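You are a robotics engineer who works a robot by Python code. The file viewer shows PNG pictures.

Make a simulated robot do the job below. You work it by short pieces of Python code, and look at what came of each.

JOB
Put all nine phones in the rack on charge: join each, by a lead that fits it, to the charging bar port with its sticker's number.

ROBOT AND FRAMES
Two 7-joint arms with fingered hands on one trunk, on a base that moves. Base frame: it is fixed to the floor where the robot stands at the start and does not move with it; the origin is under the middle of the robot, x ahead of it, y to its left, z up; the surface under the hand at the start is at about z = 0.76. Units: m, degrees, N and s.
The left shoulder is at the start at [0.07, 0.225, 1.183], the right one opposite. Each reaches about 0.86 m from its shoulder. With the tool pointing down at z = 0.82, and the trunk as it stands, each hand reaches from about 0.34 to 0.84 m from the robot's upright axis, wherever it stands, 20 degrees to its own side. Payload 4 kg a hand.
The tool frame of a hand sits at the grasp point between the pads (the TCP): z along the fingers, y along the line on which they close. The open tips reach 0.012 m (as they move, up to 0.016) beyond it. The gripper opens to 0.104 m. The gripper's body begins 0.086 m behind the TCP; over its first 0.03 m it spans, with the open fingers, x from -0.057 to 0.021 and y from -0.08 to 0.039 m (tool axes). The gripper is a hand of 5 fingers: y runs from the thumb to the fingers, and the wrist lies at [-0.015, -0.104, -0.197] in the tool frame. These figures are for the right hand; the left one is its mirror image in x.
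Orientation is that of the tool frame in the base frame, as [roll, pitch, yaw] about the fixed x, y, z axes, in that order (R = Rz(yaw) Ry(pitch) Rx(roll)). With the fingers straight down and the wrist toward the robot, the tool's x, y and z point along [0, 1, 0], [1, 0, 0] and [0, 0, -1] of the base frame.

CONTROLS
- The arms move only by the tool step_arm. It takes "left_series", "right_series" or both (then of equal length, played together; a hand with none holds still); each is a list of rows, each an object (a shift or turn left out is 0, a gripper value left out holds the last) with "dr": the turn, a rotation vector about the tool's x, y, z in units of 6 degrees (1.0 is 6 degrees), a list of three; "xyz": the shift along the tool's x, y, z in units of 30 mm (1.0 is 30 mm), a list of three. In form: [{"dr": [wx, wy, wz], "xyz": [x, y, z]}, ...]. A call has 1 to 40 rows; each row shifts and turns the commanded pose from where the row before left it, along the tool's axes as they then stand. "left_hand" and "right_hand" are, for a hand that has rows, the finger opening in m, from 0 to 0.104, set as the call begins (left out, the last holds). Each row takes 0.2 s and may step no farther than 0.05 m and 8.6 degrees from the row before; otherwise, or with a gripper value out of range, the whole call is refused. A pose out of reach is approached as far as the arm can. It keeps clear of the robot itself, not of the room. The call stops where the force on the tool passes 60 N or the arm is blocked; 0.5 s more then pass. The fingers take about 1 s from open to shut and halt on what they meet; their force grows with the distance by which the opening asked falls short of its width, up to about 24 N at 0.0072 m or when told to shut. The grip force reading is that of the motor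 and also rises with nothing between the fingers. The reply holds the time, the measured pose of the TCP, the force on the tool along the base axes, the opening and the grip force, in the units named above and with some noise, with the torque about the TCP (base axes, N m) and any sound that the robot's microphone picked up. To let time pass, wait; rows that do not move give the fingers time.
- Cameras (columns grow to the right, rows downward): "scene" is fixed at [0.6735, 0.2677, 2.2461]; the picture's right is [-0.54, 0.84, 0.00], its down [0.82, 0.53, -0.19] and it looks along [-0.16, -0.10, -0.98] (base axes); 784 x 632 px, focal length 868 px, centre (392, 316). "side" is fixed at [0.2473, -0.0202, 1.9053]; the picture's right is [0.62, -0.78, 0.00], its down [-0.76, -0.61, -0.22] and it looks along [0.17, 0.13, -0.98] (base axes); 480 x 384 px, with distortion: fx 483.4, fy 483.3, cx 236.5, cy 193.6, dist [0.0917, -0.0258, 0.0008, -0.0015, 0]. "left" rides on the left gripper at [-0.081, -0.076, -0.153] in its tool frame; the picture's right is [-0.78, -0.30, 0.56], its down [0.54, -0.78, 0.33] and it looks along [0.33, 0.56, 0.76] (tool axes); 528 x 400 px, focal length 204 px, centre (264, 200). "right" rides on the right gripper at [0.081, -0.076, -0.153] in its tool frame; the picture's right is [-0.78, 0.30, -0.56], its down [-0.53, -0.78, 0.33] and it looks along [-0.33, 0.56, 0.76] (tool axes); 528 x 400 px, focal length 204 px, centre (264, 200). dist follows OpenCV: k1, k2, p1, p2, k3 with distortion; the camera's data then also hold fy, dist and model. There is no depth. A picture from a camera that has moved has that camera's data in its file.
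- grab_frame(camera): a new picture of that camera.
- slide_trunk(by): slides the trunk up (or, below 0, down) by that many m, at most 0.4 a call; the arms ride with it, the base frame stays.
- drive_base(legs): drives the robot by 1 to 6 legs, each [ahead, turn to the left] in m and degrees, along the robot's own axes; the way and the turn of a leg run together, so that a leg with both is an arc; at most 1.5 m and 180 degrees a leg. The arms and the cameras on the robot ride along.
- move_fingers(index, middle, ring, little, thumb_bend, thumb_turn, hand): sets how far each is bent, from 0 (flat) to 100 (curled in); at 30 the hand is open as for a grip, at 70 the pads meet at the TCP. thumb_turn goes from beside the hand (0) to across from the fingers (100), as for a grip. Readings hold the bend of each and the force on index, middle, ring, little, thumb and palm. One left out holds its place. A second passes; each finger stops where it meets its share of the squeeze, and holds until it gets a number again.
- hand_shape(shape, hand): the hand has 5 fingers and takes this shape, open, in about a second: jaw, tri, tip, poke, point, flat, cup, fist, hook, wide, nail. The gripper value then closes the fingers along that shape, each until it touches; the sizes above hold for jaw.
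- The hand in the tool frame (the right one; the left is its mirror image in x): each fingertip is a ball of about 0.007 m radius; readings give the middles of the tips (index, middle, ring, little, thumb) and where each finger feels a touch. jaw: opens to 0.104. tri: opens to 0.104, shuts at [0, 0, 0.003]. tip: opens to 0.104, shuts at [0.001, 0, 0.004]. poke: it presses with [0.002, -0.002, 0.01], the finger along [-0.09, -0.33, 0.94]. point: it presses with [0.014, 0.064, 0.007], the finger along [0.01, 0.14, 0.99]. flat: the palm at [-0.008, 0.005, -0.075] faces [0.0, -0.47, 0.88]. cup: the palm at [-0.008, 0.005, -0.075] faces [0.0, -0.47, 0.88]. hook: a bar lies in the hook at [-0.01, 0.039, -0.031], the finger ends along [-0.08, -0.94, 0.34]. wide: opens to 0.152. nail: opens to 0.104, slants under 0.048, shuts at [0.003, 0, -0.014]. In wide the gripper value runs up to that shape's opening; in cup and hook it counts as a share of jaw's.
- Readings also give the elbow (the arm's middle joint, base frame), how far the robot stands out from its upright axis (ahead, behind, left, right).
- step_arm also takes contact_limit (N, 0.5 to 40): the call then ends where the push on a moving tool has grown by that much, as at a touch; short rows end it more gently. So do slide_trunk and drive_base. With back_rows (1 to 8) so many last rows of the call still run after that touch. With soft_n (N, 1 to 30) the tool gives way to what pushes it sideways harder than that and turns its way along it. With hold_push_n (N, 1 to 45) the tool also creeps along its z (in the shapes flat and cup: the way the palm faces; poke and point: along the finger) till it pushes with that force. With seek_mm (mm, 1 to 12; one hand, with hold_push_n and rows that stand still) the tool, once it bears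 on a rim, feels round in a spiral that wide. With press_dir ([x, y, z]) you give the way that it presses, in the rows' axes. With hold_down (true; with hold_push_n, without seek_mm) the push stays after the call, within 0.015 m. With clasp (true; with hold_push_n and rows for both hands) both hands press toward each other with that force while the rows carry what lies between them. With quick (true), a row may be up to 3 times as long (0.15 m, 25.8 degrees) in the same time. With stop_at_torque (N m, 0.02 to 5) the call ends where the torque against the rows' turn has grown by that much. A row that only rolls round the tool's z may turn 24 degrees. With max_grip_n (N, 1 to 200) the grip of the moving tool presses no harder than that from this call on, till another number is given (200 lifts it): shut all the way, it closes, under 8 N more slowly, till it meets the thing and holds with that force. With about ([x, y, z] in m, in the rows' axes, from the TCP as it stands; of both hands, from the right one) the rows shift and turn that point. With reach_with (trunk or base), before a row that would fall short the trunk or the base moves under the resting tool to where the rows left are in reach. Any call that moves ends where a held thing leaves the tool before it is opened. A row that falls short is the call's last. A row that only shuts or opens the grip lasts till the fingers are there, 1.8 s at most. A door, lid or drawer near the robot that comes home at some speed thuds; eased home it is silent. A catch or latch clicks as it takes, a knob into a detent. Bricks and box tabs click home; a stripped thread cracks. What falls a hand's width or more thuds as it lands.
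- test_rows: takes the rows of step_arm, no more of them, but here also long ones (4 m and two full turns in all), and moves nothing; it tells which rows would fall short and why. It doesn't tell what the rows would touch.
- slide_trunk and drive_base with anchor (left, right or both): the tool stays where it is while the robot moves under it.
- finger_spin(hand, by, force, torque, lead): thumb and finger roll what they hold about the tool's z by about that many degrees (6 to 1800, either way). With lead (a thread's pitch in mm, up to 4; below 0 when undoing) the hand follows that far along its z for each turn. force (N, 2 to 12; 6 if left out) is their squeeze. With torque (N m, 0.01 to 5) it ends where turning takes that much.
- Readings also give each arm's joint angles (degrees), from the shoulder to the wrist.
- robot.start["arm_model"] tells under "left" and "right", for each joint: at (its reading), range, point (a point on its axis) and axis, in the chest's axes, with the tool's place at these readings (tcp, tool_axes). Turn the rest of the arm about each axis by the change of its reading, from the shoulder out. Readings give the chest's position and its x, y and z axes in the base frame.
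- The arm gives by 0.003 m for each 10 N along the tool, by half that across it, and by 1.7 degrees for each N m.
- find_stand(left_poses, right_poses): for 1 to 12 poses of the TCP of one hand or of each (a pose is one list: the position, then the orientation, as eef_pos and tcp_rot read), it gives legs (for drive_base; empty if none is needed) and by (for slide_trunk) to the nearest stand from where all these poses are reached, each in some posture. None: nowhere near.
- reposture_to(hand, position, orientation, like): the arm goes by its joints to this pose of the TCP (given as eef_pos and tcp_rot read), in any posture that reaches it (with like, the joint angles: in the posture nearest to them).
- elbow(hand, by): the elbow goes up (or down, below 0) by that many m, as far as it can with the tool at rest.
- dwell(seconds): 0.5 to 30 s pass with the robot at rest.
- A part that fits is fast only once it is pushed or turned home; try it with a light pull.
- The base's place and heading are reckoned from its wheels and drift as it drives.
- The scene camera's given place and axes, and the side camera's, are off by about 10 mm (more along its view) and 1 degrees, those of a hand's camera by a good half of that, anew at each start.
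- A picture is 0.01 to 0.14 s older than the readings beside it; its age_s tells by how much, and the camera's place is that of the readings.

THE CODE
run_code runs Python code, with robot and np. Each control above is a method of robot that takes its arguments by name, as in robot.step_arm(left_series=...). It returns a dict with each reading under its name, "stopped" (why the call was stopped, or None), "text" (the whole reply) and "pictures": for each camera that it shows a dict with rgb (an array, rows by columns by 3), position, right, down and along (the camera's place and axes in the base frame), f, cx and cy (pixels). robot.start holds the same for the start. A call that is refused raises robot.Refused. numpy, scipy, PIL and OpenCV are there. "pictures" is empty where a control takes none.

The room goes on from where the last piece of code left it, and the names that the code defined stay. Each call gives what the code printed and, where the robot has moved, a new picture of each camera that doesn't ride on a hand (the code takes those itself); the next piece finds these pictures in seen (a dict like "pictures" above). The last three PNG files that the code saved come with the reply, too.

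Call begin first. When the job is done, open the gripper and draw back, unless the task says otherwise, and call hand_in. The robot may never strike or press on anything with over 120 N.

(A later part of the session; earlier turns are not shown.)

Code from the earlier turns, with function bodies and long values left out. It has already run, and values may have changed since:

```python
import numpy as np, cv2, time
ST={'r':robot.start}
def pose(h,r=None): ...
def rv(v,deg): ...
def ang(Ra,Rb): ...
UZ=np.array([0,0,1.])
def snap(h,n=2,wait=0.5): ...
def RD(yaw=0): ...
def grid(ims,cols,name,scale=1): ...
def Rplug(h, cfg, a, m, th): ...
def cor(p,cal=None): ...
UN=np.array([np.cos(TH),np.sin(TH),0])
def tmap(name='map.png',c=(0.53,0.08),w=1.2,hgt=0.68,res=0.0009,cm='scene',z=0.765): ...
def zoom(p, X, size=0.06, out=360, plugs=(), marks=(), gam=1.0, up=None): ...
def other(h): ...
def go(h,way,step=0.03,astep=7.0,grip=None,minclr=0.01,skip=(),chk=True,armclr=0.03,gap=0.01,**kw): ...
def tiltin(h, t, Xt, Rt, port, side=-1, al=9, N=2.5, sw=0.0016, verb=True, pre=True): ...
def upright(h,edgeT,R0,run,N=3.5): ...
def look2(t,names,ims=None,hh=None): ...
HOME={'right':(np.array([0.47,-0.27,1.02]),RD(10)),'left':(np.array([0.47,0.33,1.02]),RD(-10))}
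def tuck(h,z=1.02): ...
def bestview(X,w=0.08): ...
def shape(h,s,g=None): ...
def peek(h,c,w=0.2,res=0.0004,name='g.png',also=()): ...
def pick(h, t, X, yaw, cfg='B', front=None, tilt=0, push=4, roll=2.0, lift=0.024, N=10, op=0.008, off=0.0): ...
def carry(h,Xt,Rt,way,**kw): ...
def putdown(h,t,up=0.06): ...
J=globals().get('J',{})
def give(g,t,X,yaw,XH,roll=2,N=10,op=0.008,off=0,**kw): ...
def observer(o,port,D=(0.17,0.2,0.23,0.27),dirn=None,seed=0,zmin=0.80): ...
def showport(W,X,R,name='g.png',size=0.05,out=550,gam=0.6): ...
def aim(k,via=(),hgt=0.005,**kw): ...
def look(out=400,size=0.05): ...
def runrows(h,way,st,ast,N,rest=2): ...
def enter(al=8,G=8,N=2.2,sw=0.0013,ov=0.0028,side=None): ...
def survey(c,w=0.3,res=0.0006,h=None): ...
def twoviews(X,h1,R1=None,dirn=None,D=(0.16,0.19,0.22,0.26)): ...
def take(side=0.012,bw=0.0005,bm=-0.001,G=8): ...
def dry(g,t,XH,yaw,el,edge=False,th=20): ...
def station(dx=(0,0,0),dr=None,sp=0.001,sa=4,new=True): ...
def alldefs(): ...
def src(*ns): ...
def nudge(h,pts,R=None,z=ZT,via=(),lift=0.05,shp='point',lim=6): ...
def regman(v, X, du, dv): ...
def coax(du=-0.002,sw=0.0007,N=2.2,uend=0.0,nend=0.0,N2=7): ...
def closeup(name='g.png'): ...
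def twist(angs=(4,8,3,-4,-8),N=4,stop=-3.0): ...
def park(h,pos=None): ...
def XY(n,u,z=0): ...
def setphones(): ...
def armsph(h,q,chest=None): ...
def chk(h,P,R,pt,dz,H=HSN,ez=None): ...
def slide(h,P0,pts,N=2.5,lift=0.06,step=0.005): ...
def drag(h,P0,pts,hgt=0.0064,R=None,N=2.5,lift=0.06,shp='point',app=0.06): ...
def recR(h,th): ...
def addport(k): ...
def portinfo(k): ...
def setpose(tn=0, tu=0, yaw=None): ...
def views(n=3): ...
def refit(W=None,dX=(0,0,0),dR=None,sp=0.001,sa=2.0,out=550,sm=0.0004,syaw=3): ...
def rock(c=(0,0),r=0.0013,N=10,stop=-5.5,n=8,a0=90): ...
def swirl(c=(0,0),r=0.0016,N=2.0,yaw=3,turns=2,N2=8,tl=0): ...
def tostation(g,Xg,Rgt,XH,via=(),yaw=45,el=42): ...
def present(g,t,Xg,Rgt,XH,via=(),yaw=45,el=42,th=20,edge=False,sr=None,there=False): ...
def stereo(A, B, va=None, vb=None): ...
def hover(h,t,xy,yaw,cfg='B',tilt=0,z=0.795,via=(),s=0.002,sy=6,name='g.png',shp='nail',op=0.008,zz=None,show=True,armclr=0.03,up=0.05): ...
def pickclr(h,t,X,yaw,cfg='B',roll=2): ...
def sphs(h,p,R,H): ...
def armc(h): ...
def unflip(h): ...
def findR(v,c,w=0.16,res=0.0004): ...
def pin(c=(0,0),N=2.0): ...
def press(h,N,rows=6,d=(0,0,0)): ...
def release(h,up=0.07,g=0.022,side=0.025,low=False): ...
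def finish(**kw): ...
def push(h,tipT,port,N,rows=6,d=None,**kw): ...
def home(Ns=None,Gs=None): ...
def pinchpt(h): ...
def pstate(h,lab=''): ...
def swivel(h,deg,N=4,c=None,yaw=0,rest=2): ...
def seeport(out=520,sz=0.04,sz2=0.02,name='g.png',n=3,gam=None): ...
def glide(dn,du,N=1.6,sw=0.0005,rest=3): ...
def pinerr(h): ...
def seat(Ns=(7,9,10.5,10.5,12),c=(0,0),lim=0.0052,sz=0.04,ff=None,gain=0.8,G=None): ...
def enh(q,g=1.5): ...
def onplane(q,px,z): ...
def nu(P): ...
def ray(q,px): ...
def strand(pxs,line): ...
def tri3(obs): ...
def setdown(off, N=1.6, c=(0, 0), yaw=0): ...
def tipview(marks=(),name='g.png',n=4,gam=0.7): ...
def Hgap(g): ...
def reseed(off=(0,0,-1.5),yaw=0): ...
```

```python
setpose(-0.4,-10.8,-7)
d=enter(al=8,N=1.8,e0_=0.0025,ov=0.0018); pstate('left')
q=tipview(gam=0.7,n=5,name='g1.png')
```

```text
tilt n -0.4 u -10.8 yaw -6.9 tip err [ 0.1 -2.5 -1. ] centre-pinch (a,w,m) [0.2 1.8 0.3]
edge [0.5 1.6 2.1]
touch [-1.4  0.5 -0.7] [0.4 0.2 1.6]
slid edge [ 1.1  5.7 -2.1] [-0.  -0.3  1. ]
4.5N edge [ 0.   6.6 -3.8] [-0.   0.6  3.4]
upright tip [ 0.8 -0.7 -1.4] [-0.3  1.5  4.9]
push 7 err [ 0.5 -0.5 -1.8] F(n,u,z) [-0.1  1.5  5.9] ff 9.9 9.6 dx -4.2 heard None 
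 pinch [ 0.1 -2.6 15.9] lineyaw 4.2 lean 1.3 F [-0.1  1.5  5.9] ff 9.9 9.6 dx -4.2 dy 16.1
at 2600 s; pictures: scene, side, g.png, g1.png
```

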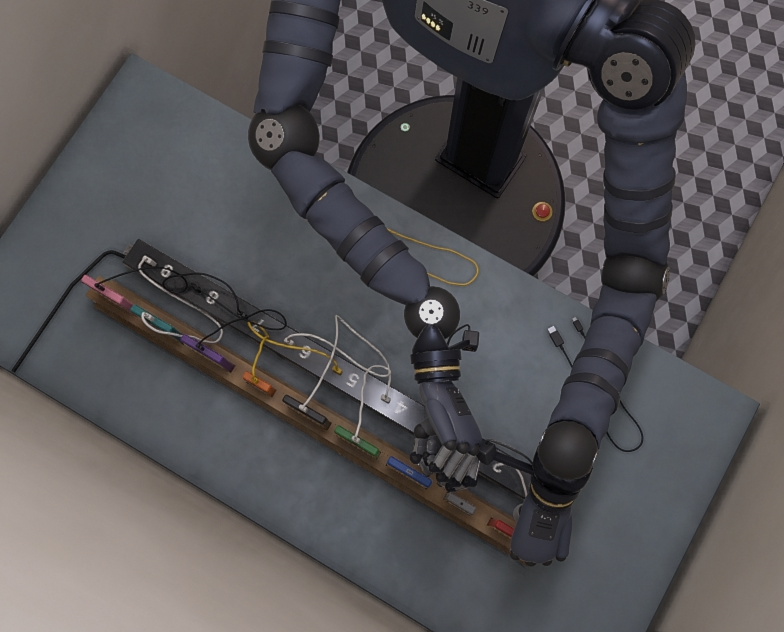

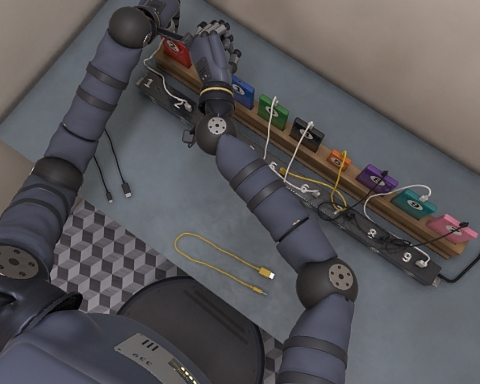

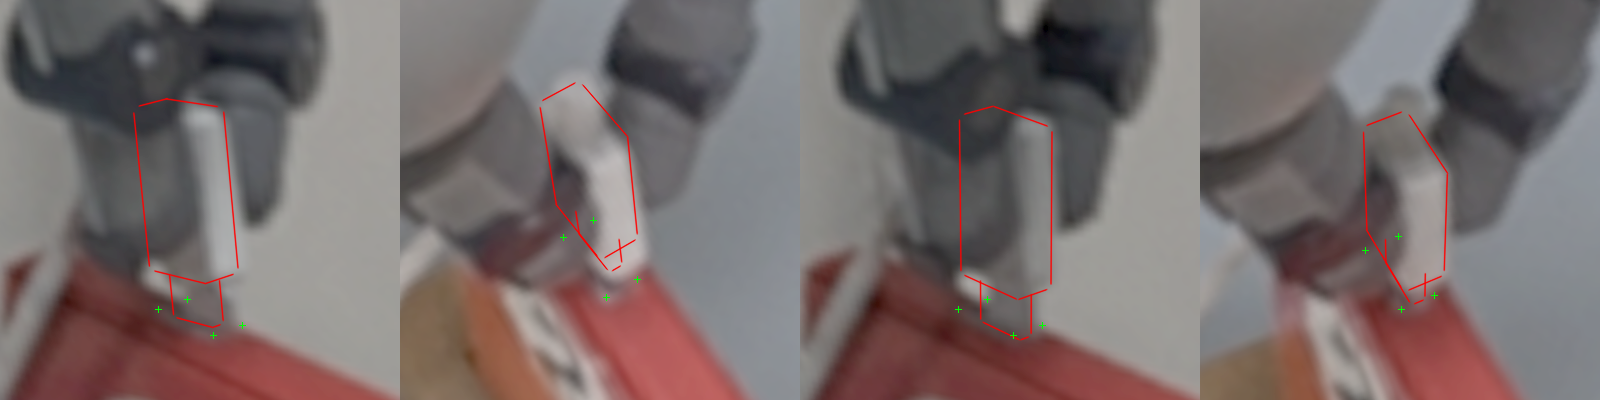

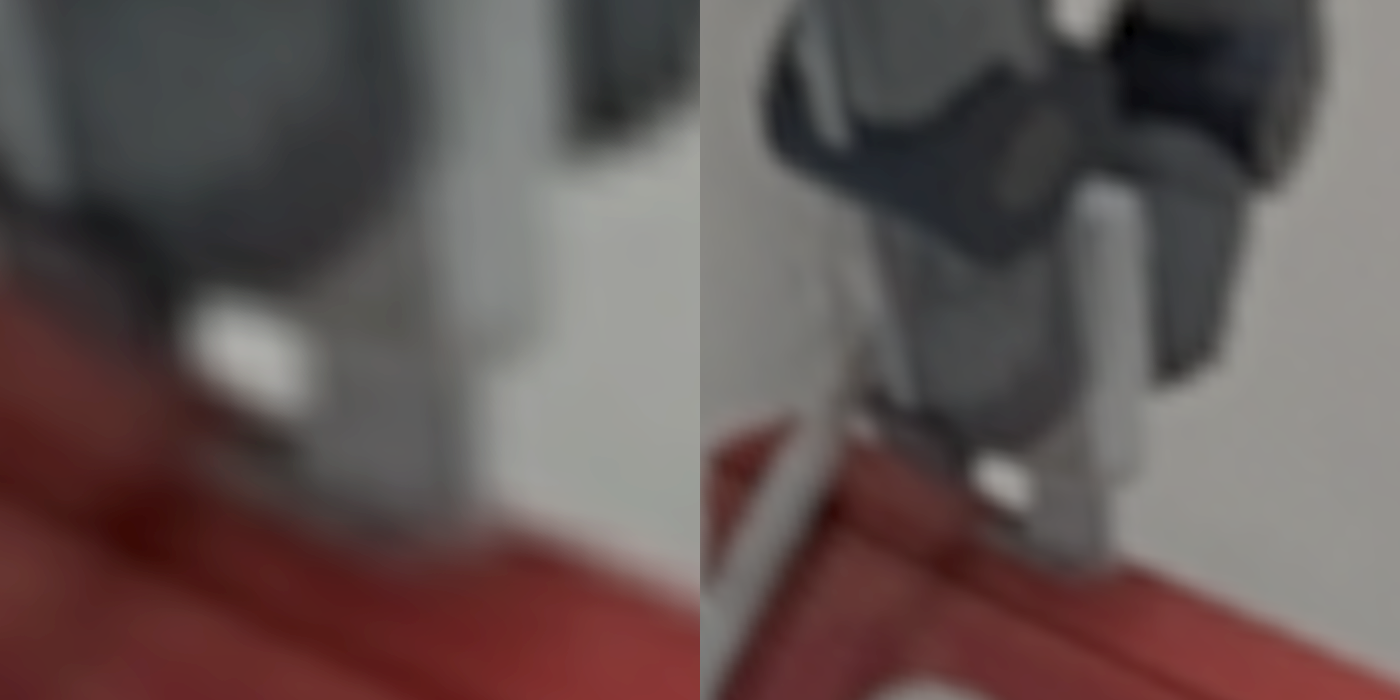

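```python
r=push('left',J['tipT'],J['port'],1.5,5)
q=zoom(J['v'],J['port']+UZ*0.004,0.024,700); SL=[onplane(q,px,J['port'][2]) for px in ((195,440),(400,565),(500,520))]
setdown((-0.2,-2.4,0),c=(-0.5,-0.6),yaw=3); q=tipview(SL,gam=0.7,n=5)
```

```text
push 1.5 err [-0.1 -0.  -0.5] F(n,u,z) [0.1 1.1 3.7] ff 9.4 9.2 dx -4.2 heard None 
tilt n -0.1 u 0.0 yaw -0.2 tip err [-0.2 -2.4 -0. ] centre-pinch (a,w,m) [-0.3 -0.3  0.2]
tilt n -0.1 u -0.0 yaw 2.8 tip err [-0.2 -2.4 -0. ] centre-pinch (a,w,m) [-0.3 -0.3  0.2]
over [-0.5 -1.4  0.8]
touch [-1.5 -1.4 -0.7]
 pinch [-1.3 -0.9 16.5] lineyaw 0.5 lean 0.9 F [ 0.1 -0.   1.4] ff 9.4 9.4 dx -4.2 dy 15.2
at 2606 s; pictures: scene, side, g.png
```

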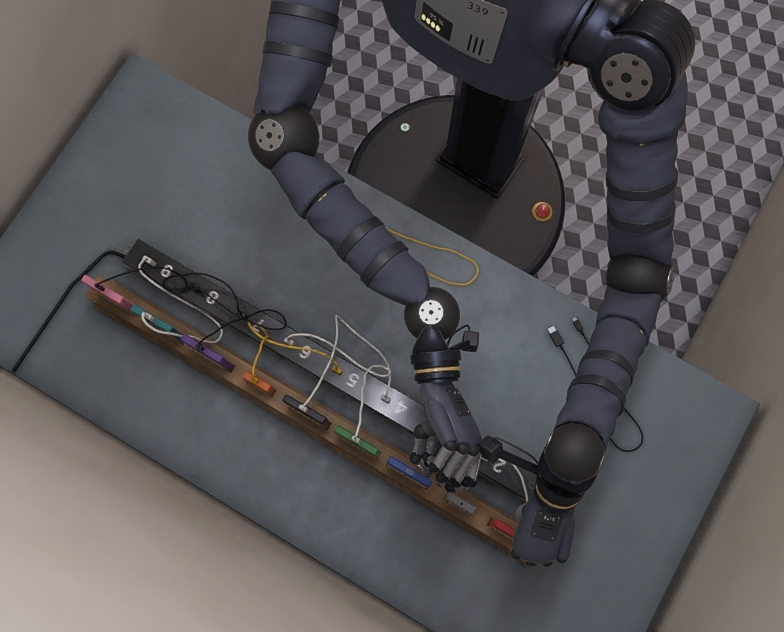

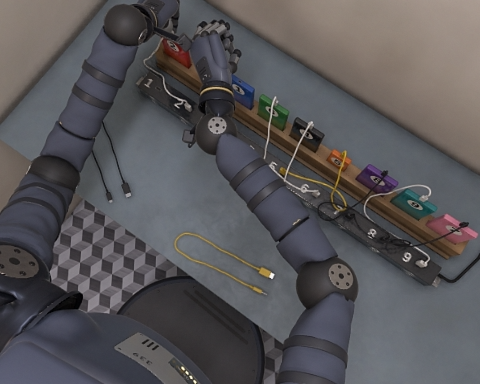

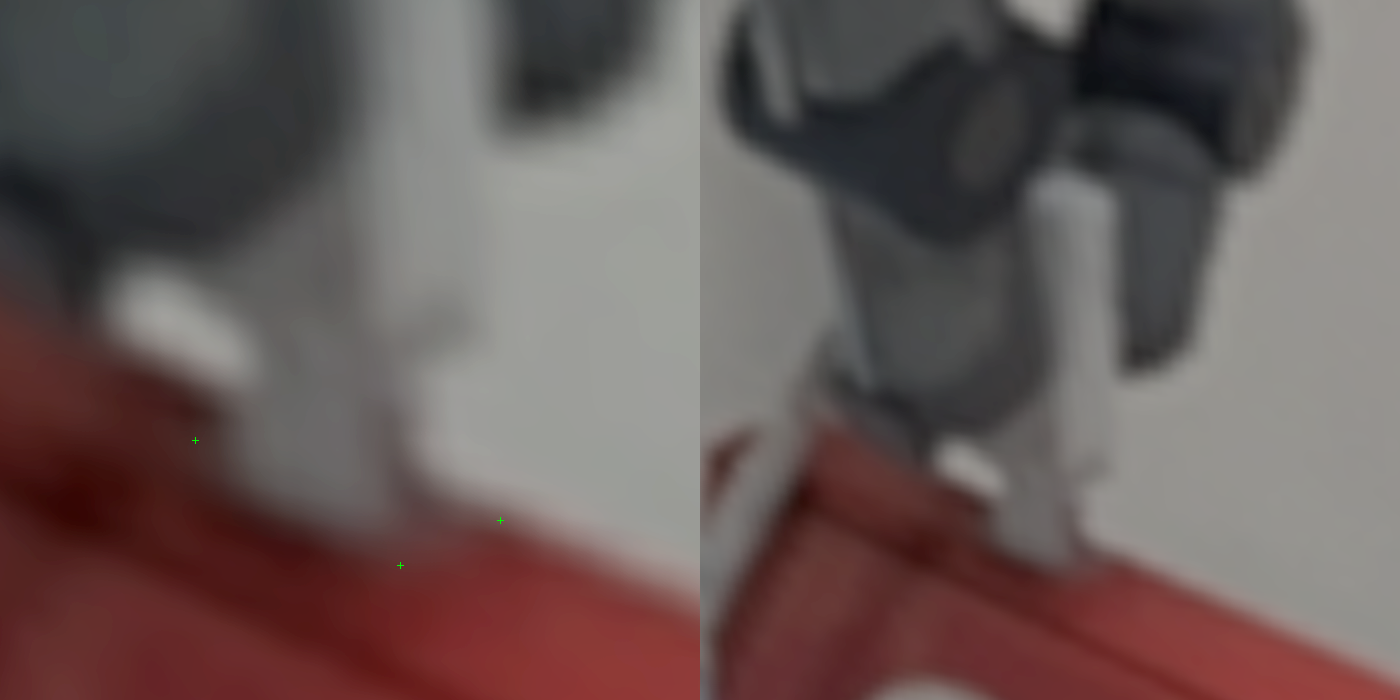

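```python
r=glide(0.0017,0.0014,N=1.5,sw=0.0002)
q=tipview(SL,gam=0.7,n=6)
```

```text
glide tip [ 0.4 -0.4 -0.7]
 pinch [ 0.6  0.1 16.5] lineyaw 0.5 lean 0.9 F [-0.1 -0.6  1.3] ff 9.4 9.6 dx -4.2 dy 15.2
at 2609 s; pictures: scene, side, g.png
```

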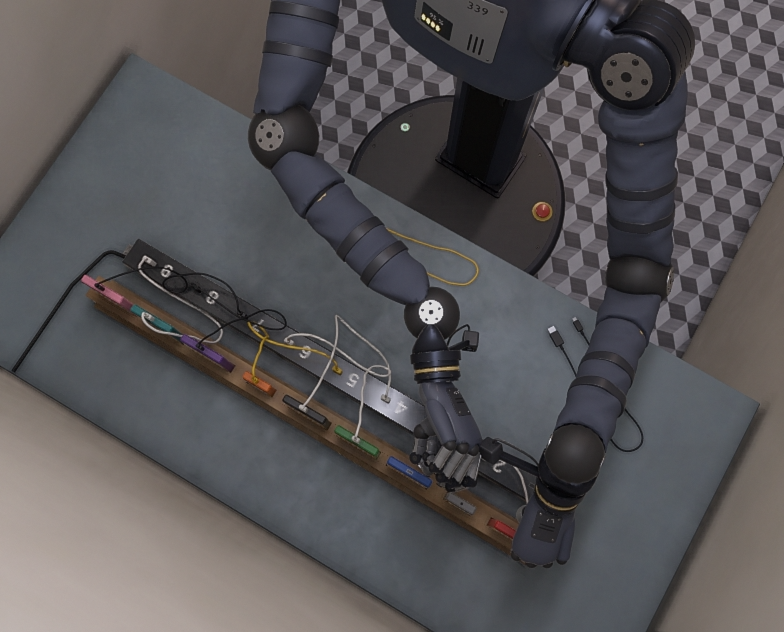

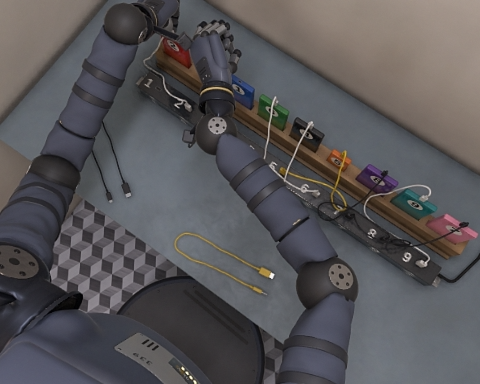

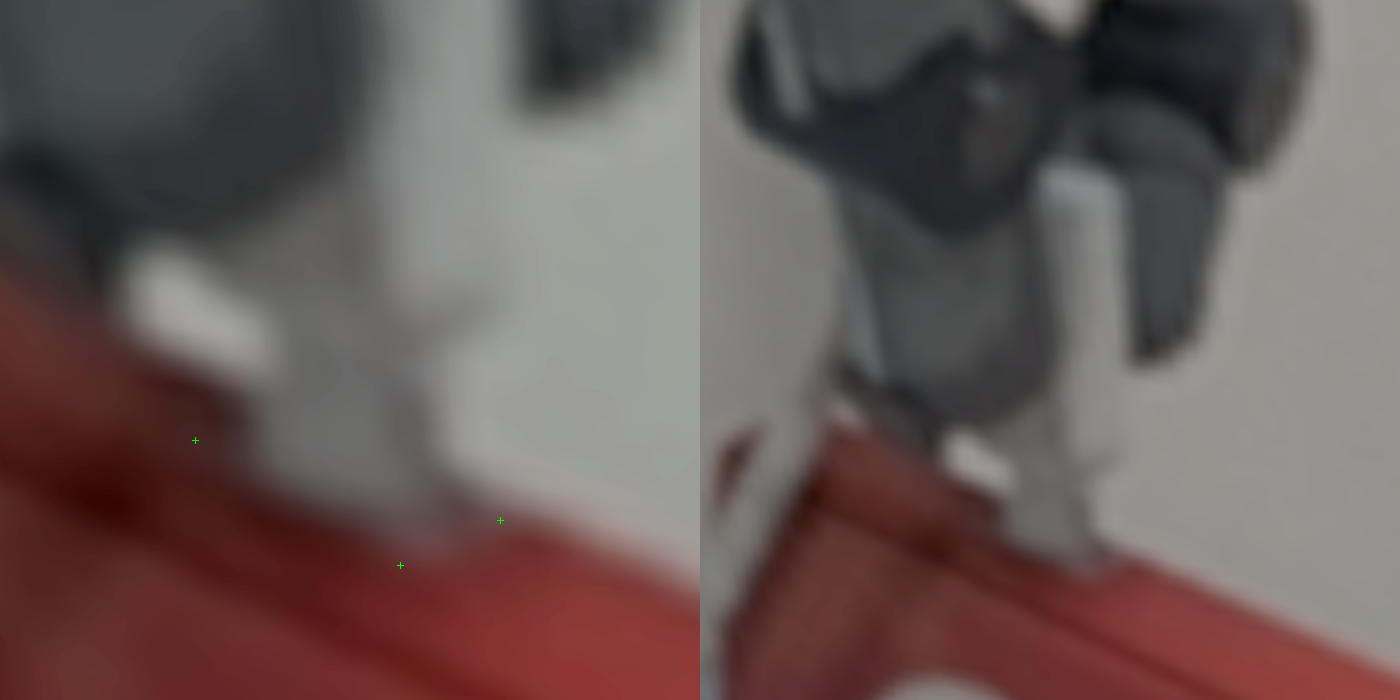

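```python
r=glide(0.0013,-0.0001,N=1.3,sw=0.0002)
q=tipview(SL,gam=0.7,n=6)
```

```text
glide tip [ 1.8  0.7 -0.1]
 pinch [ 2.   1.2 17.1] lineyaw 0.5 lean 0.9 F [ 0.1 -0.5  0.8] ff 9.3 9.4 dx -4.2 dy 15.2
at 2610 s; pictures: scene, side, g.png
```

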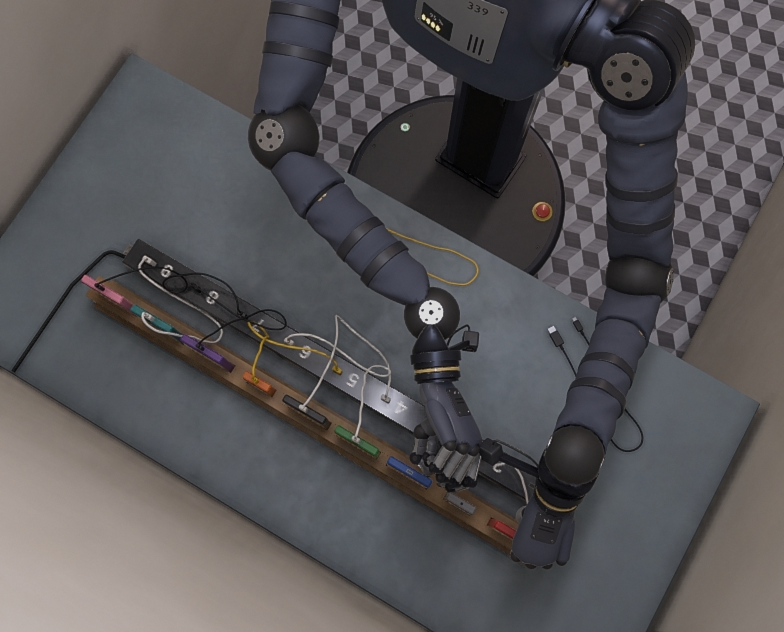

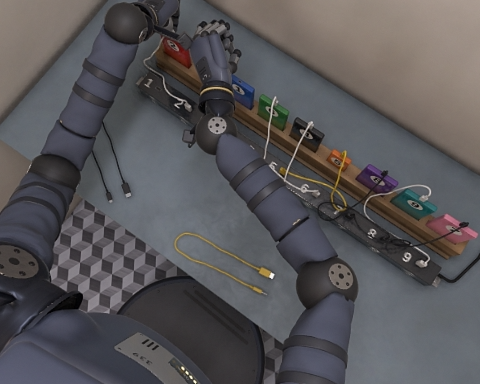

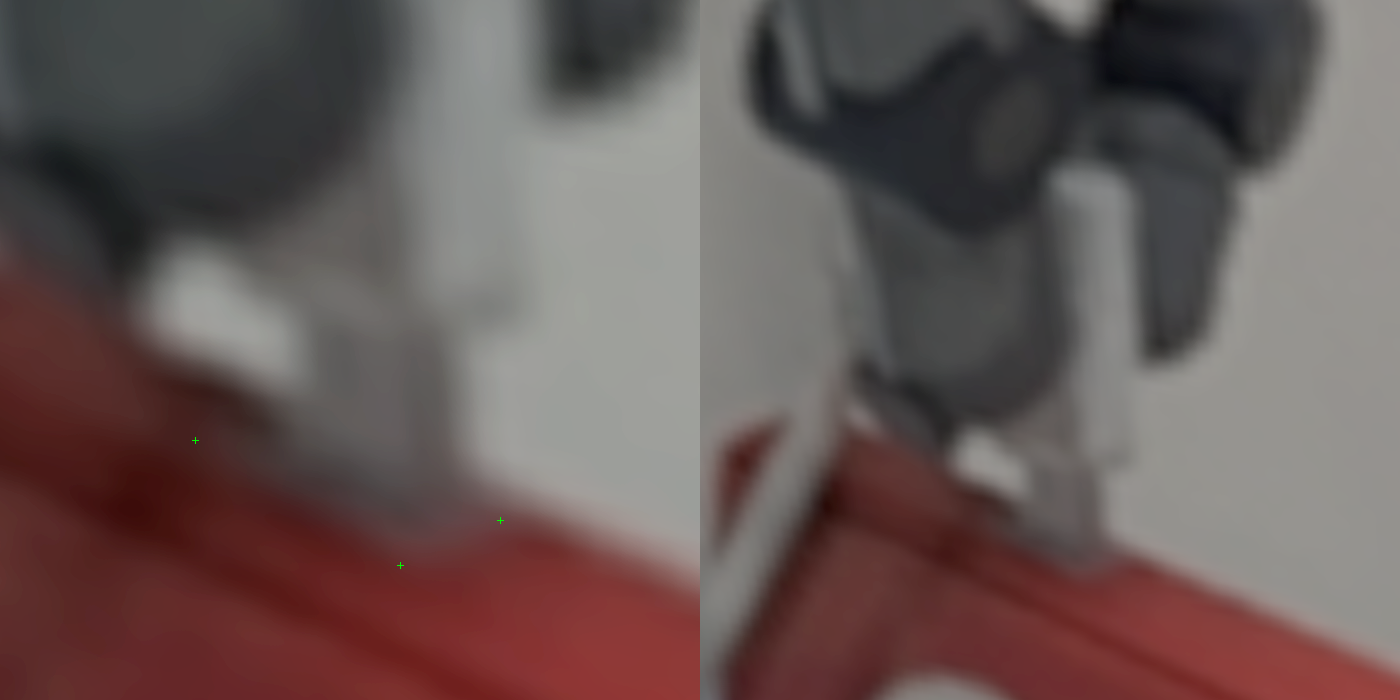

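```python
ims=[]
def shot(sz=0.03,out=300): return zoom(cor(snap(other(J['rec']),2,0)),J['port']+UZ*0.007,sz,out,gam=0.55 if J['t']=='M' else 0.7)
r=push('left',J['tipT'],J['port'],3.5,5); pstate('left'); ims.append(shot())
for y in (0,-2.5,-2.5,2.5,2.5,2.5):
    r=swivel('left',0,6,c=(0.0013,0.0005),yaw=y,rest=3); ims.append(shot())
    if pinerr('left')[2]<0.0138 or r.get('heard'): break
grid(ims,4,'g.png')
```

```text
push 3.5 err [ 1.3  0.1 -1. ] F(n,u,z) [-0.  -0.1  2.4] ff 9.4 9.7 dx -4.2 heard None 
 pinch [ 1.5  0.6 16.2] lineyaw 0.5 lean 0.9 F [-0.  -0.1  2.4] ff 9.4 9.7 dx -4.2 dy 15.2  
swivel pinch [ 1.4  1.6 14.2] lineyaw 0.5 lean 1.0 F [-0.5  1.   5. ] ff 9.8 9.8 dx -4.2 dy 15.2  
swivel pinch [ 0.9  1.5 15.2] lineyaw -2.0 lean 1.2 F [-0.6  1.1  6.2] ff 9.3 10.1 dx -4.2 dy 15.2  
swivel pinch [ 1.6 -1.4 16. ] lineyaw -4.2 lean 0.9 F [-0.7  1.4  6. ] ff 9.2 10.2 dx -4.2 dy 15.2  
swivel pinch [ 1.7  1.4 14.9] lineyaw -2.1 lean 1.1 F [0.2 1.1 5.2] ff 9.6 10.0 dx -4.2 dy 15.2  
swivel pinch [ 1.5  1.1 14.7] lineyaw 0.5 lean 1.1 F [0.1 0.8 6.1] ff 9.5 10.0 dx -4.2 dy 15.2  
swivel pinch [ 0.7 -0.9 14.1] lineyaw -1.2 lean 1.2 F [-0.1  1.8  5.9] ff 9.7 9.7 dx -5.4 dy 15.2
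at 2619 s; pictures: scene, side, g.png
```

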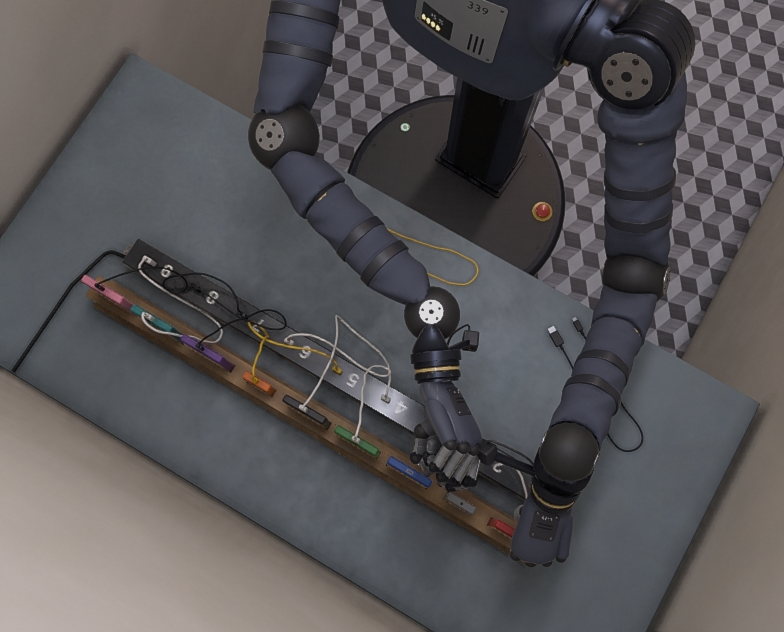

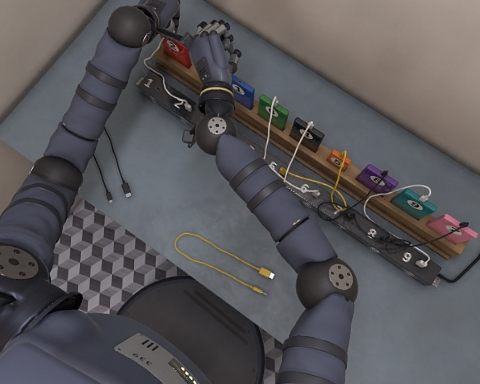

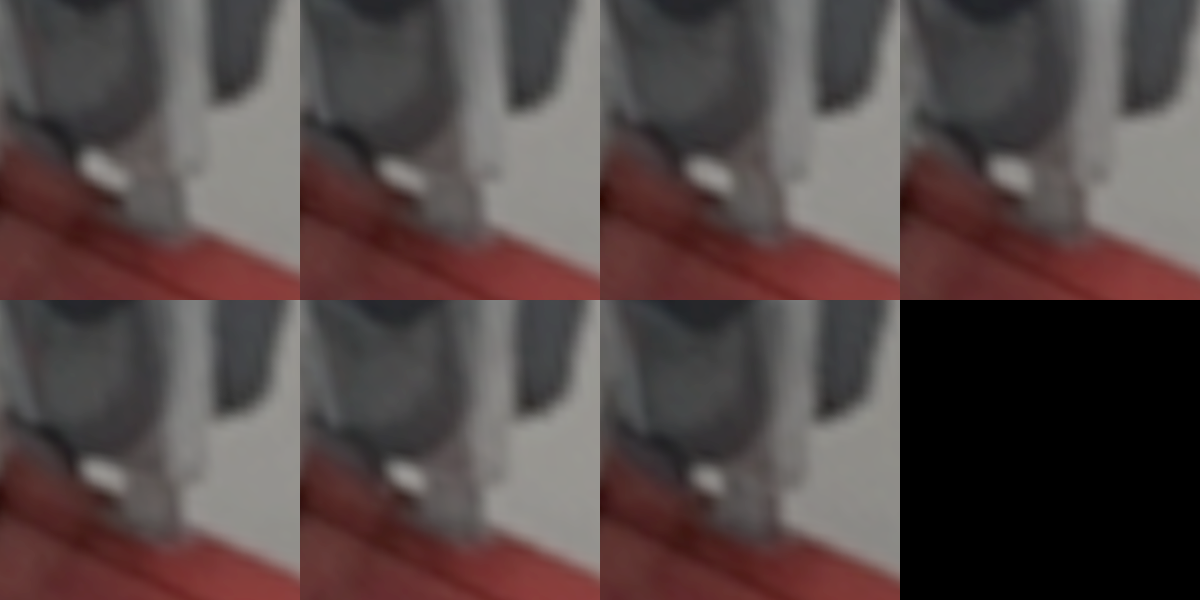

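```python
ims=[]
r=push('left',J['tipT'],J['port'],1.3,8); pstate('left')
r=swivel('left',0,1.3,c=(0.0009,0.001),yaw=-2,rest=2); ims.append(shot())
r=glide(0,0.0022,N=1.3,sw=0.0005); ims.append(shot())
r=push('left',J['tipT'],J['port'],4,5); pstate('left'); ims.append(shot())
r=swivel('left',0,4.5,c=(0.0009,0.0012),rest=3); ims.append(shot())
grid(ims,4,'g1.png'); q=tipview(SL,gam=0.7,n=5)
```

```text
push 1.3 err [ 1.3 -2.2 -2.5] F(n,u,z) [0.4 1.1 2.2] ff 9.4 9.3 dx -5.4 heard None 
 pinch [ 1.4 -1.2 14.8] lineyaw -1.2 lean 1.2 F [0.4 1.1 2.2] ff 9.4 9.3 dx -5.4 dy 15.2  
swivel pinch [ 1.5  0.5 14.1] lineyaw 2.0 lean 1.1 F [0.4 0.4 0.9] ff 9.5 9.5 dx -4.2 dy 16.2  
glide tip [ 1.1  0.9 -1.5]
 pinch [ 0.9  1.2 15.9] lineyaw 1.9 lean 1.1 F [ 0.3 -0.1  1.9] ff 9.6 9.6 dx -4.2 dy 16.2  
push 4 err [ 1.6  1.2 -1.9] F(n,u,z) [0.2 0.  2.6] ff 9.9 9.7 dx -4.2 heard None 
 pinch [ 1.3  1.6 15.5] lineyaw 2.0 lean 1.1 F [0.2 0.  2.6] ff 9.9 9.7 dx -4.2 dy 16.2  
swivel pinch [ 1.   1.6 15.4] lineyaw 2.0 lean 1.1 F [ 0.7 -0.1  4. ] ff 9.8 9.6 dx -4.2 dy 16.2
at 2626 s; pictures: scene, side, g1.png, g.png
```

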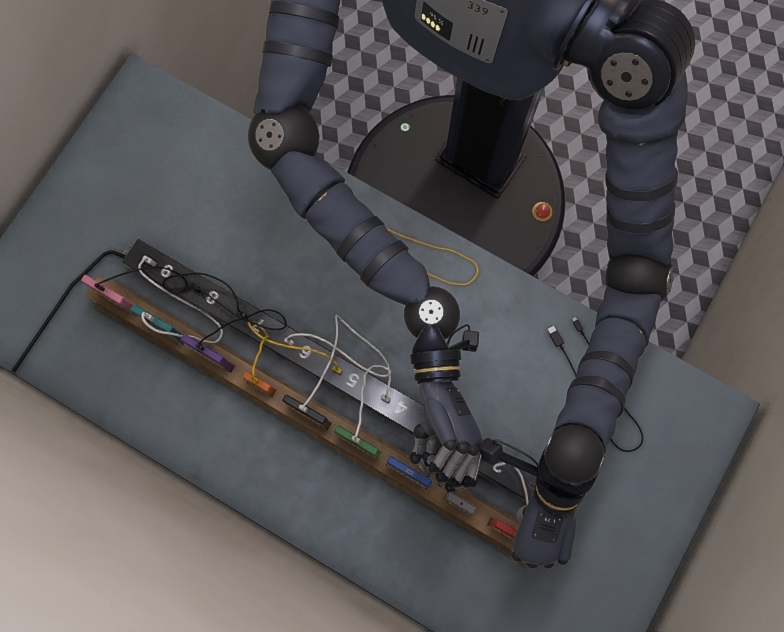

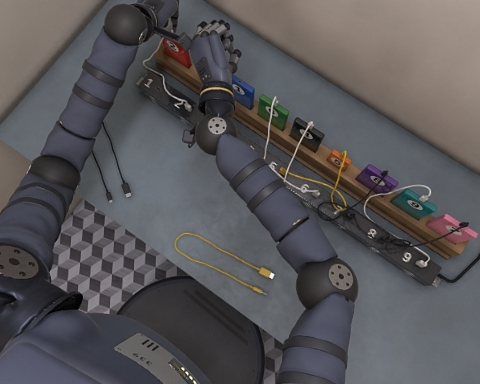

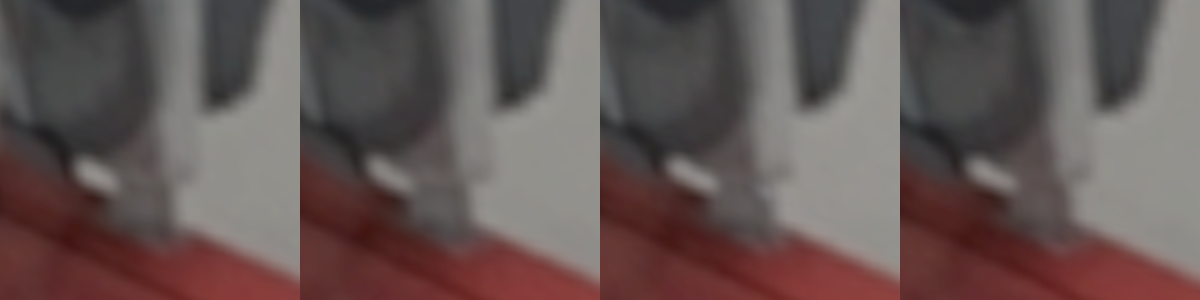

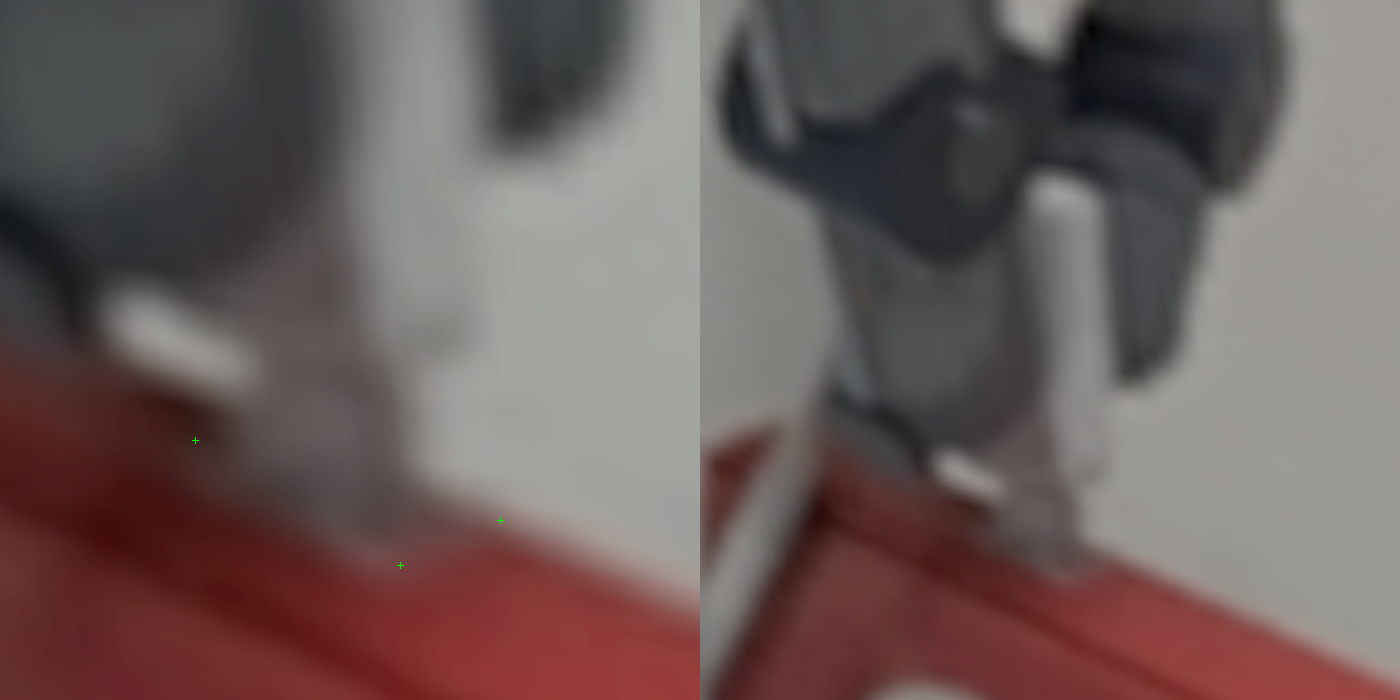

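```python
ok=seat((7,9,10.5,11.5),c=(1.2,1.0),ff=(0,0),lim=0.0062,sz=0.035,gain=0.6)
```

```text
push 7 err [ 0.3  2.7 -3.7] F(n,u,z) [ 0.3 -0.1  5.4] ff 10.0 9.8 dx -4.2 heard None 
7 pinch [-0.   3.  13.7] lineyaw 2.0 lean 1.1 F [ 0.3 -0.1  5.4] ff 10.0 9.8 dx -4.2 dy 16.2  
push 9 err [ 0.3  1.7 -5.2] F(n,u,z) [-0.   0.1  8.4] ff 10.1 10.3 dx -4.2 heard None 
9 pinch [-0.1  1.9 12.2] lineyaw 2.0 lean 1.2 F [-0.   0.1  8.4] ff 10.1 10.3 dx -4.2 dy 16.2  
push 10.5 err [ 2.6  1.  -7.9] F(n,u,z) [-0.5  0.4  8.6] ff 9.9 10.7 dx -4.2 heard snap 
10.5 pinch [2.2 1.2 9.5] lineyaw 2.1 lean 1.3 F [-0.5  0.4  8.6] ff 9.9 10.7 dx -4.2 dy 16.2 snap 
push 2 err [ 1.9 -0.1 -7.1] F(n,u,z) [-0.3 -0.2  3.7] ff 9.5 9.4 dx -4.2 heard None 
 pinch [ 1.7  0.1 10.3] lineyaw 2.0 lean 1.2 F [-0.3 -0.2  3.7] ff 9.5 9.4 dx -4.2 dy 16.2  
SNAPPED
at 2634 s; pictures: scene, side, g.png
```

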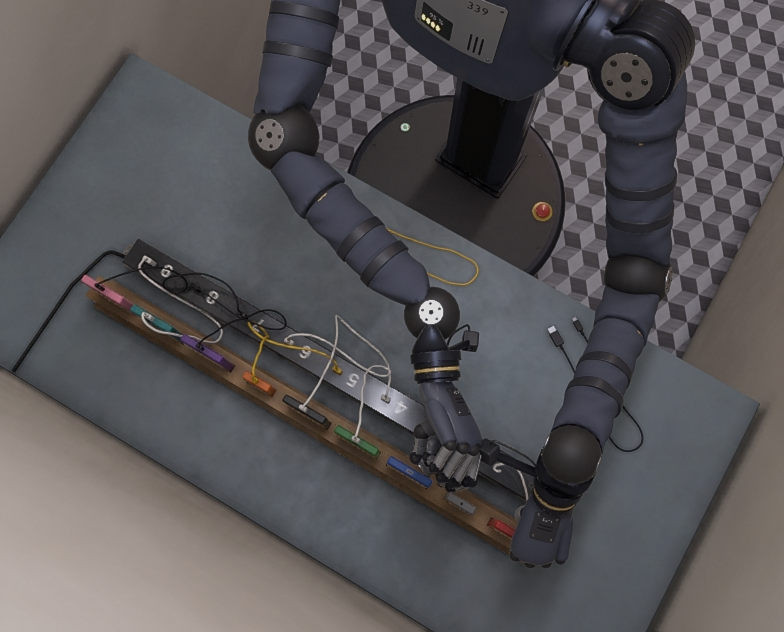

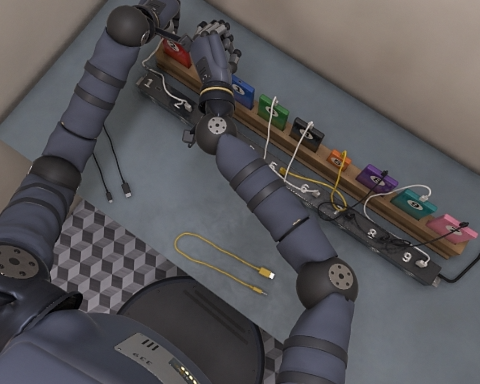

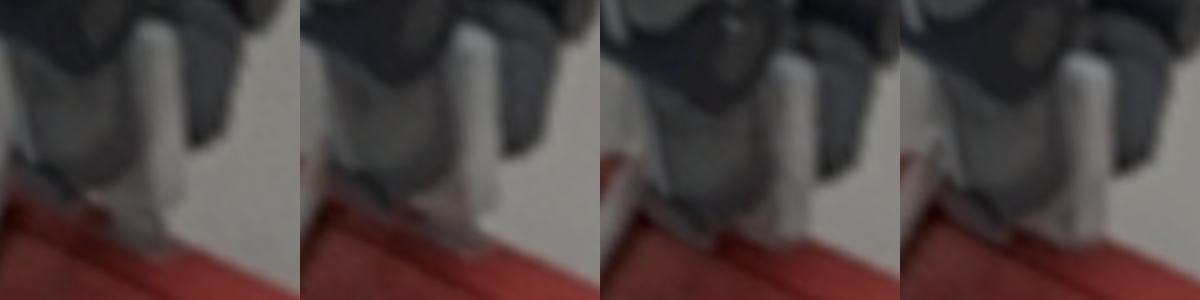

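```python
finish(low=True,side=0.004)
grid([J.pop('last')],1,'g1.png'); p=tmap(); print(ST['r']['right_joint angles'],ST['r']['left_joint angles'])
```

```text
released None [0.3, -0.1, 0.9] [0.0, 0.0, 0.0, 0.0, 0.1, 0.0] None
park: gap to other arm -0.001
park: gap to other arm -0.001
park: gap to other arm -0.021
!! arm near (0.0191, 'wallR', 2)
[18.3, 31.5, -6.6, 130.4, 33.5, -101.4, 18.3] [13.2, 32.8, 10.9, 124.9, 40.9, -100.4, 3.4]
at 2649 s; pictures: scene, side, g1.png, map.png
```

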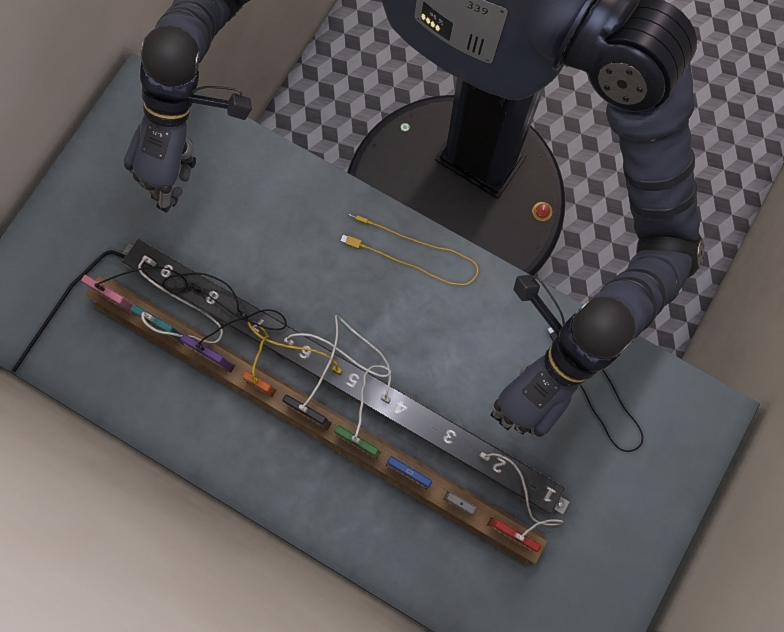

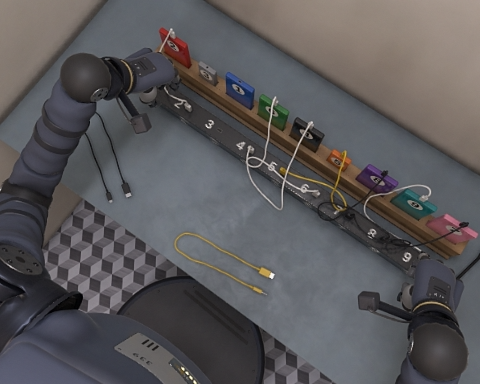

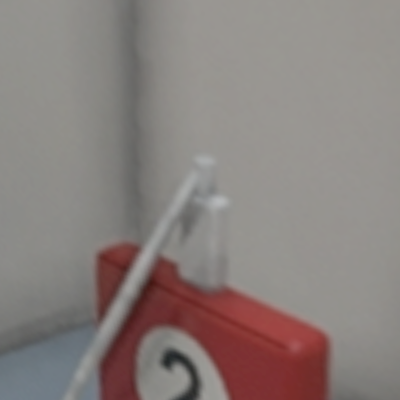

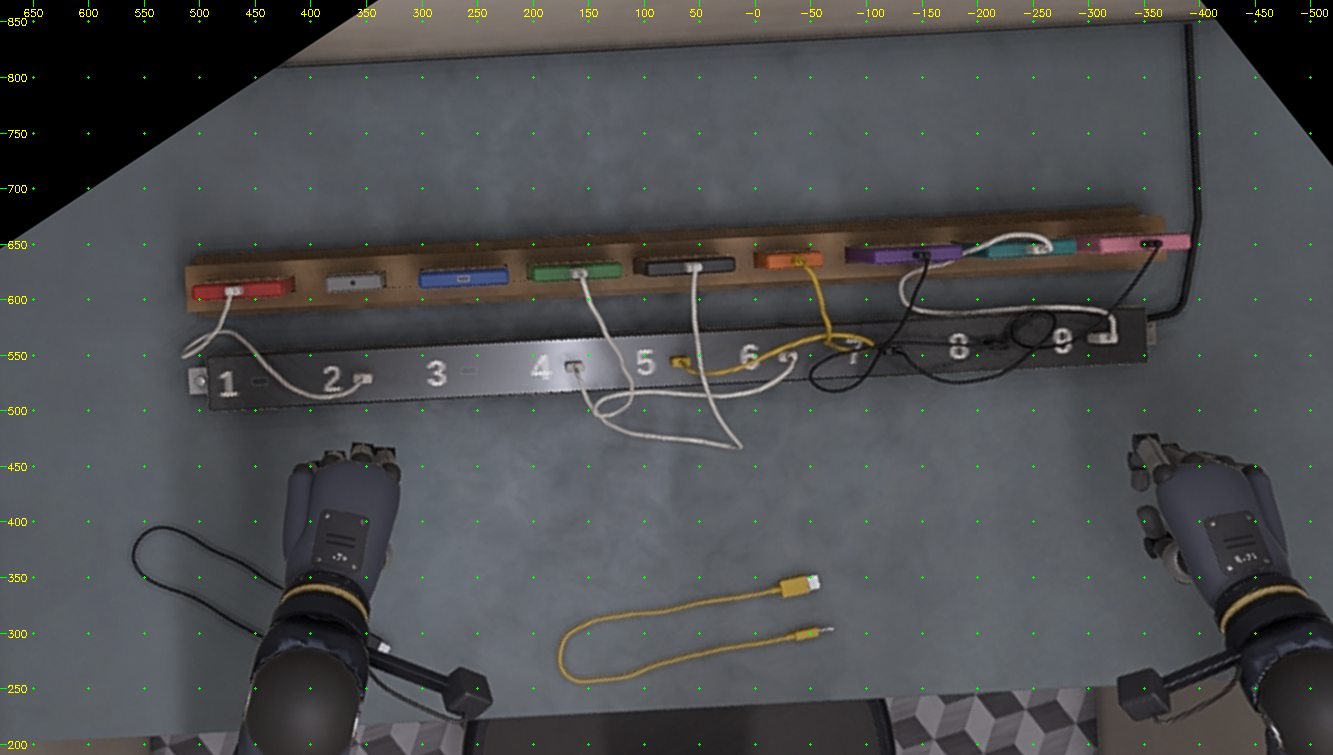

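```python
code='''
def park(h,pos=None):
    s=1 if h=='left' else -1; p,R=pose(h); P,RH_=HOME[h]; P=P if pos is None else np.array(pos,float)
    if np.linalg.norm(p-P)<0.01 and ang(R,RH_)<5: tuck(h,1.03); return
    m=np.array([min(p[0],0.52)-0.02,p[1]+s*0.08,max(p[2]+0.04,1.03)]); m[1]=np.clip(m[1],-0.24,0.42); u=(p+[-0.02,s*0.02,0.04],R); u2=(p+[-0.02,s*0.06,0.0],R); u3=(p+[-0.04,s*0.12,0.03],R)
    for w in [[u,(m,R)],[u,(m,Rplug(h,'A',-UZ,-UN,40))],[u2,u3],[(p+[0,0,0.05],R),(m,RH_)]]:
        try: go(h,w,minclr=0.0,gap=0.0); break
        except RuntimeError as e: print('park:',str(e)[:160])
    tuck(h,1.02)
    if h=='right' and pose(h)[0][1]>0.0:
        try: go(h,[(np.array([0.48,-0.06,1.03]),Rplug(h,'A',-UZ,-UN,40))],minclr=0.0,gap=0.0); tuck(h,1.0)
        except RuntimeError as e: print('park:',str(e)[:160])
    for w in [[(P,RH_)],[((pose(h)[0]+P)/2,Rplug(h,'A',-UZ,-UN,40)),(P,RH_)]]:
        try: go(h,w,minclr=0.0,gap=0.0); tuck(h,1.0); return
        except RuntimeError as e: print('park:',str(e)[:160])
    raise RuntimeError('cannot park')
'''
open('lib64.py','a').write(code); exec(code)
X,yw=hover('right','A',(0.342,-0.036),-80,via=[(np.array([0.40,-0.12,0.93]),rv(UZ,10)@RD(0))])
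```

```text
plug [ 0.3416 -0.0358  0.7633] -79.1 q [-8.4, 17.4, -45.4, 117.9, -17.6, -70.5, 40.7] elbow [0.0353, -0.311, 0.9462] pick clearance ((0.1332, 'bar', 2), (0.1458, 'table', 11))
at 2653 s; pictures: scene, side, g.png
```

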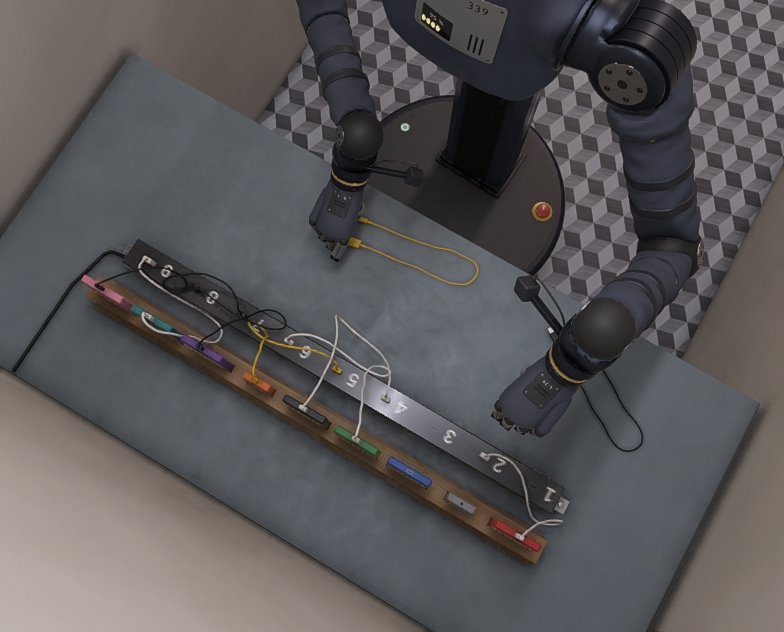

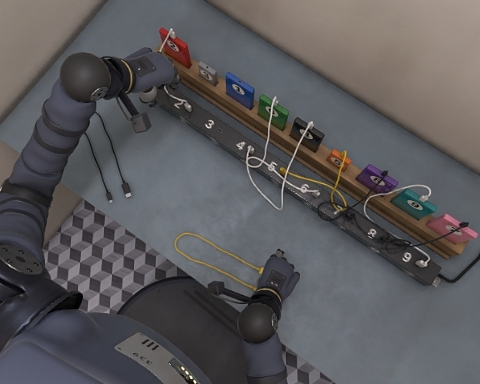

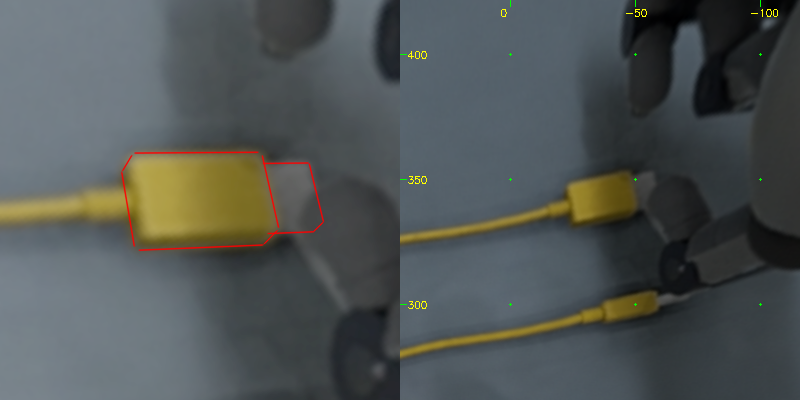

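```python
give('right','A',X,yw,(0.45,0.08,0.96),th=13)
```

```text
down: along -0.5 across -0.5 tip heights [14.3 12.6] [0.1, 0.1, 0.0, 0.0, 3.0, 0.0]
Traceback (most recent call last):
  File "code323", line 1, in <module>
    give('right','A',X,yw,(0.45,0.08,0.96),th=13)
    ~~~~^^^^^^^^^^^^^^^^^^^^^^^^^^^^^^^^^^^^^^^^^
RuntimeError: fingers not on the table
at 2658 s; pictures: scene, side
```

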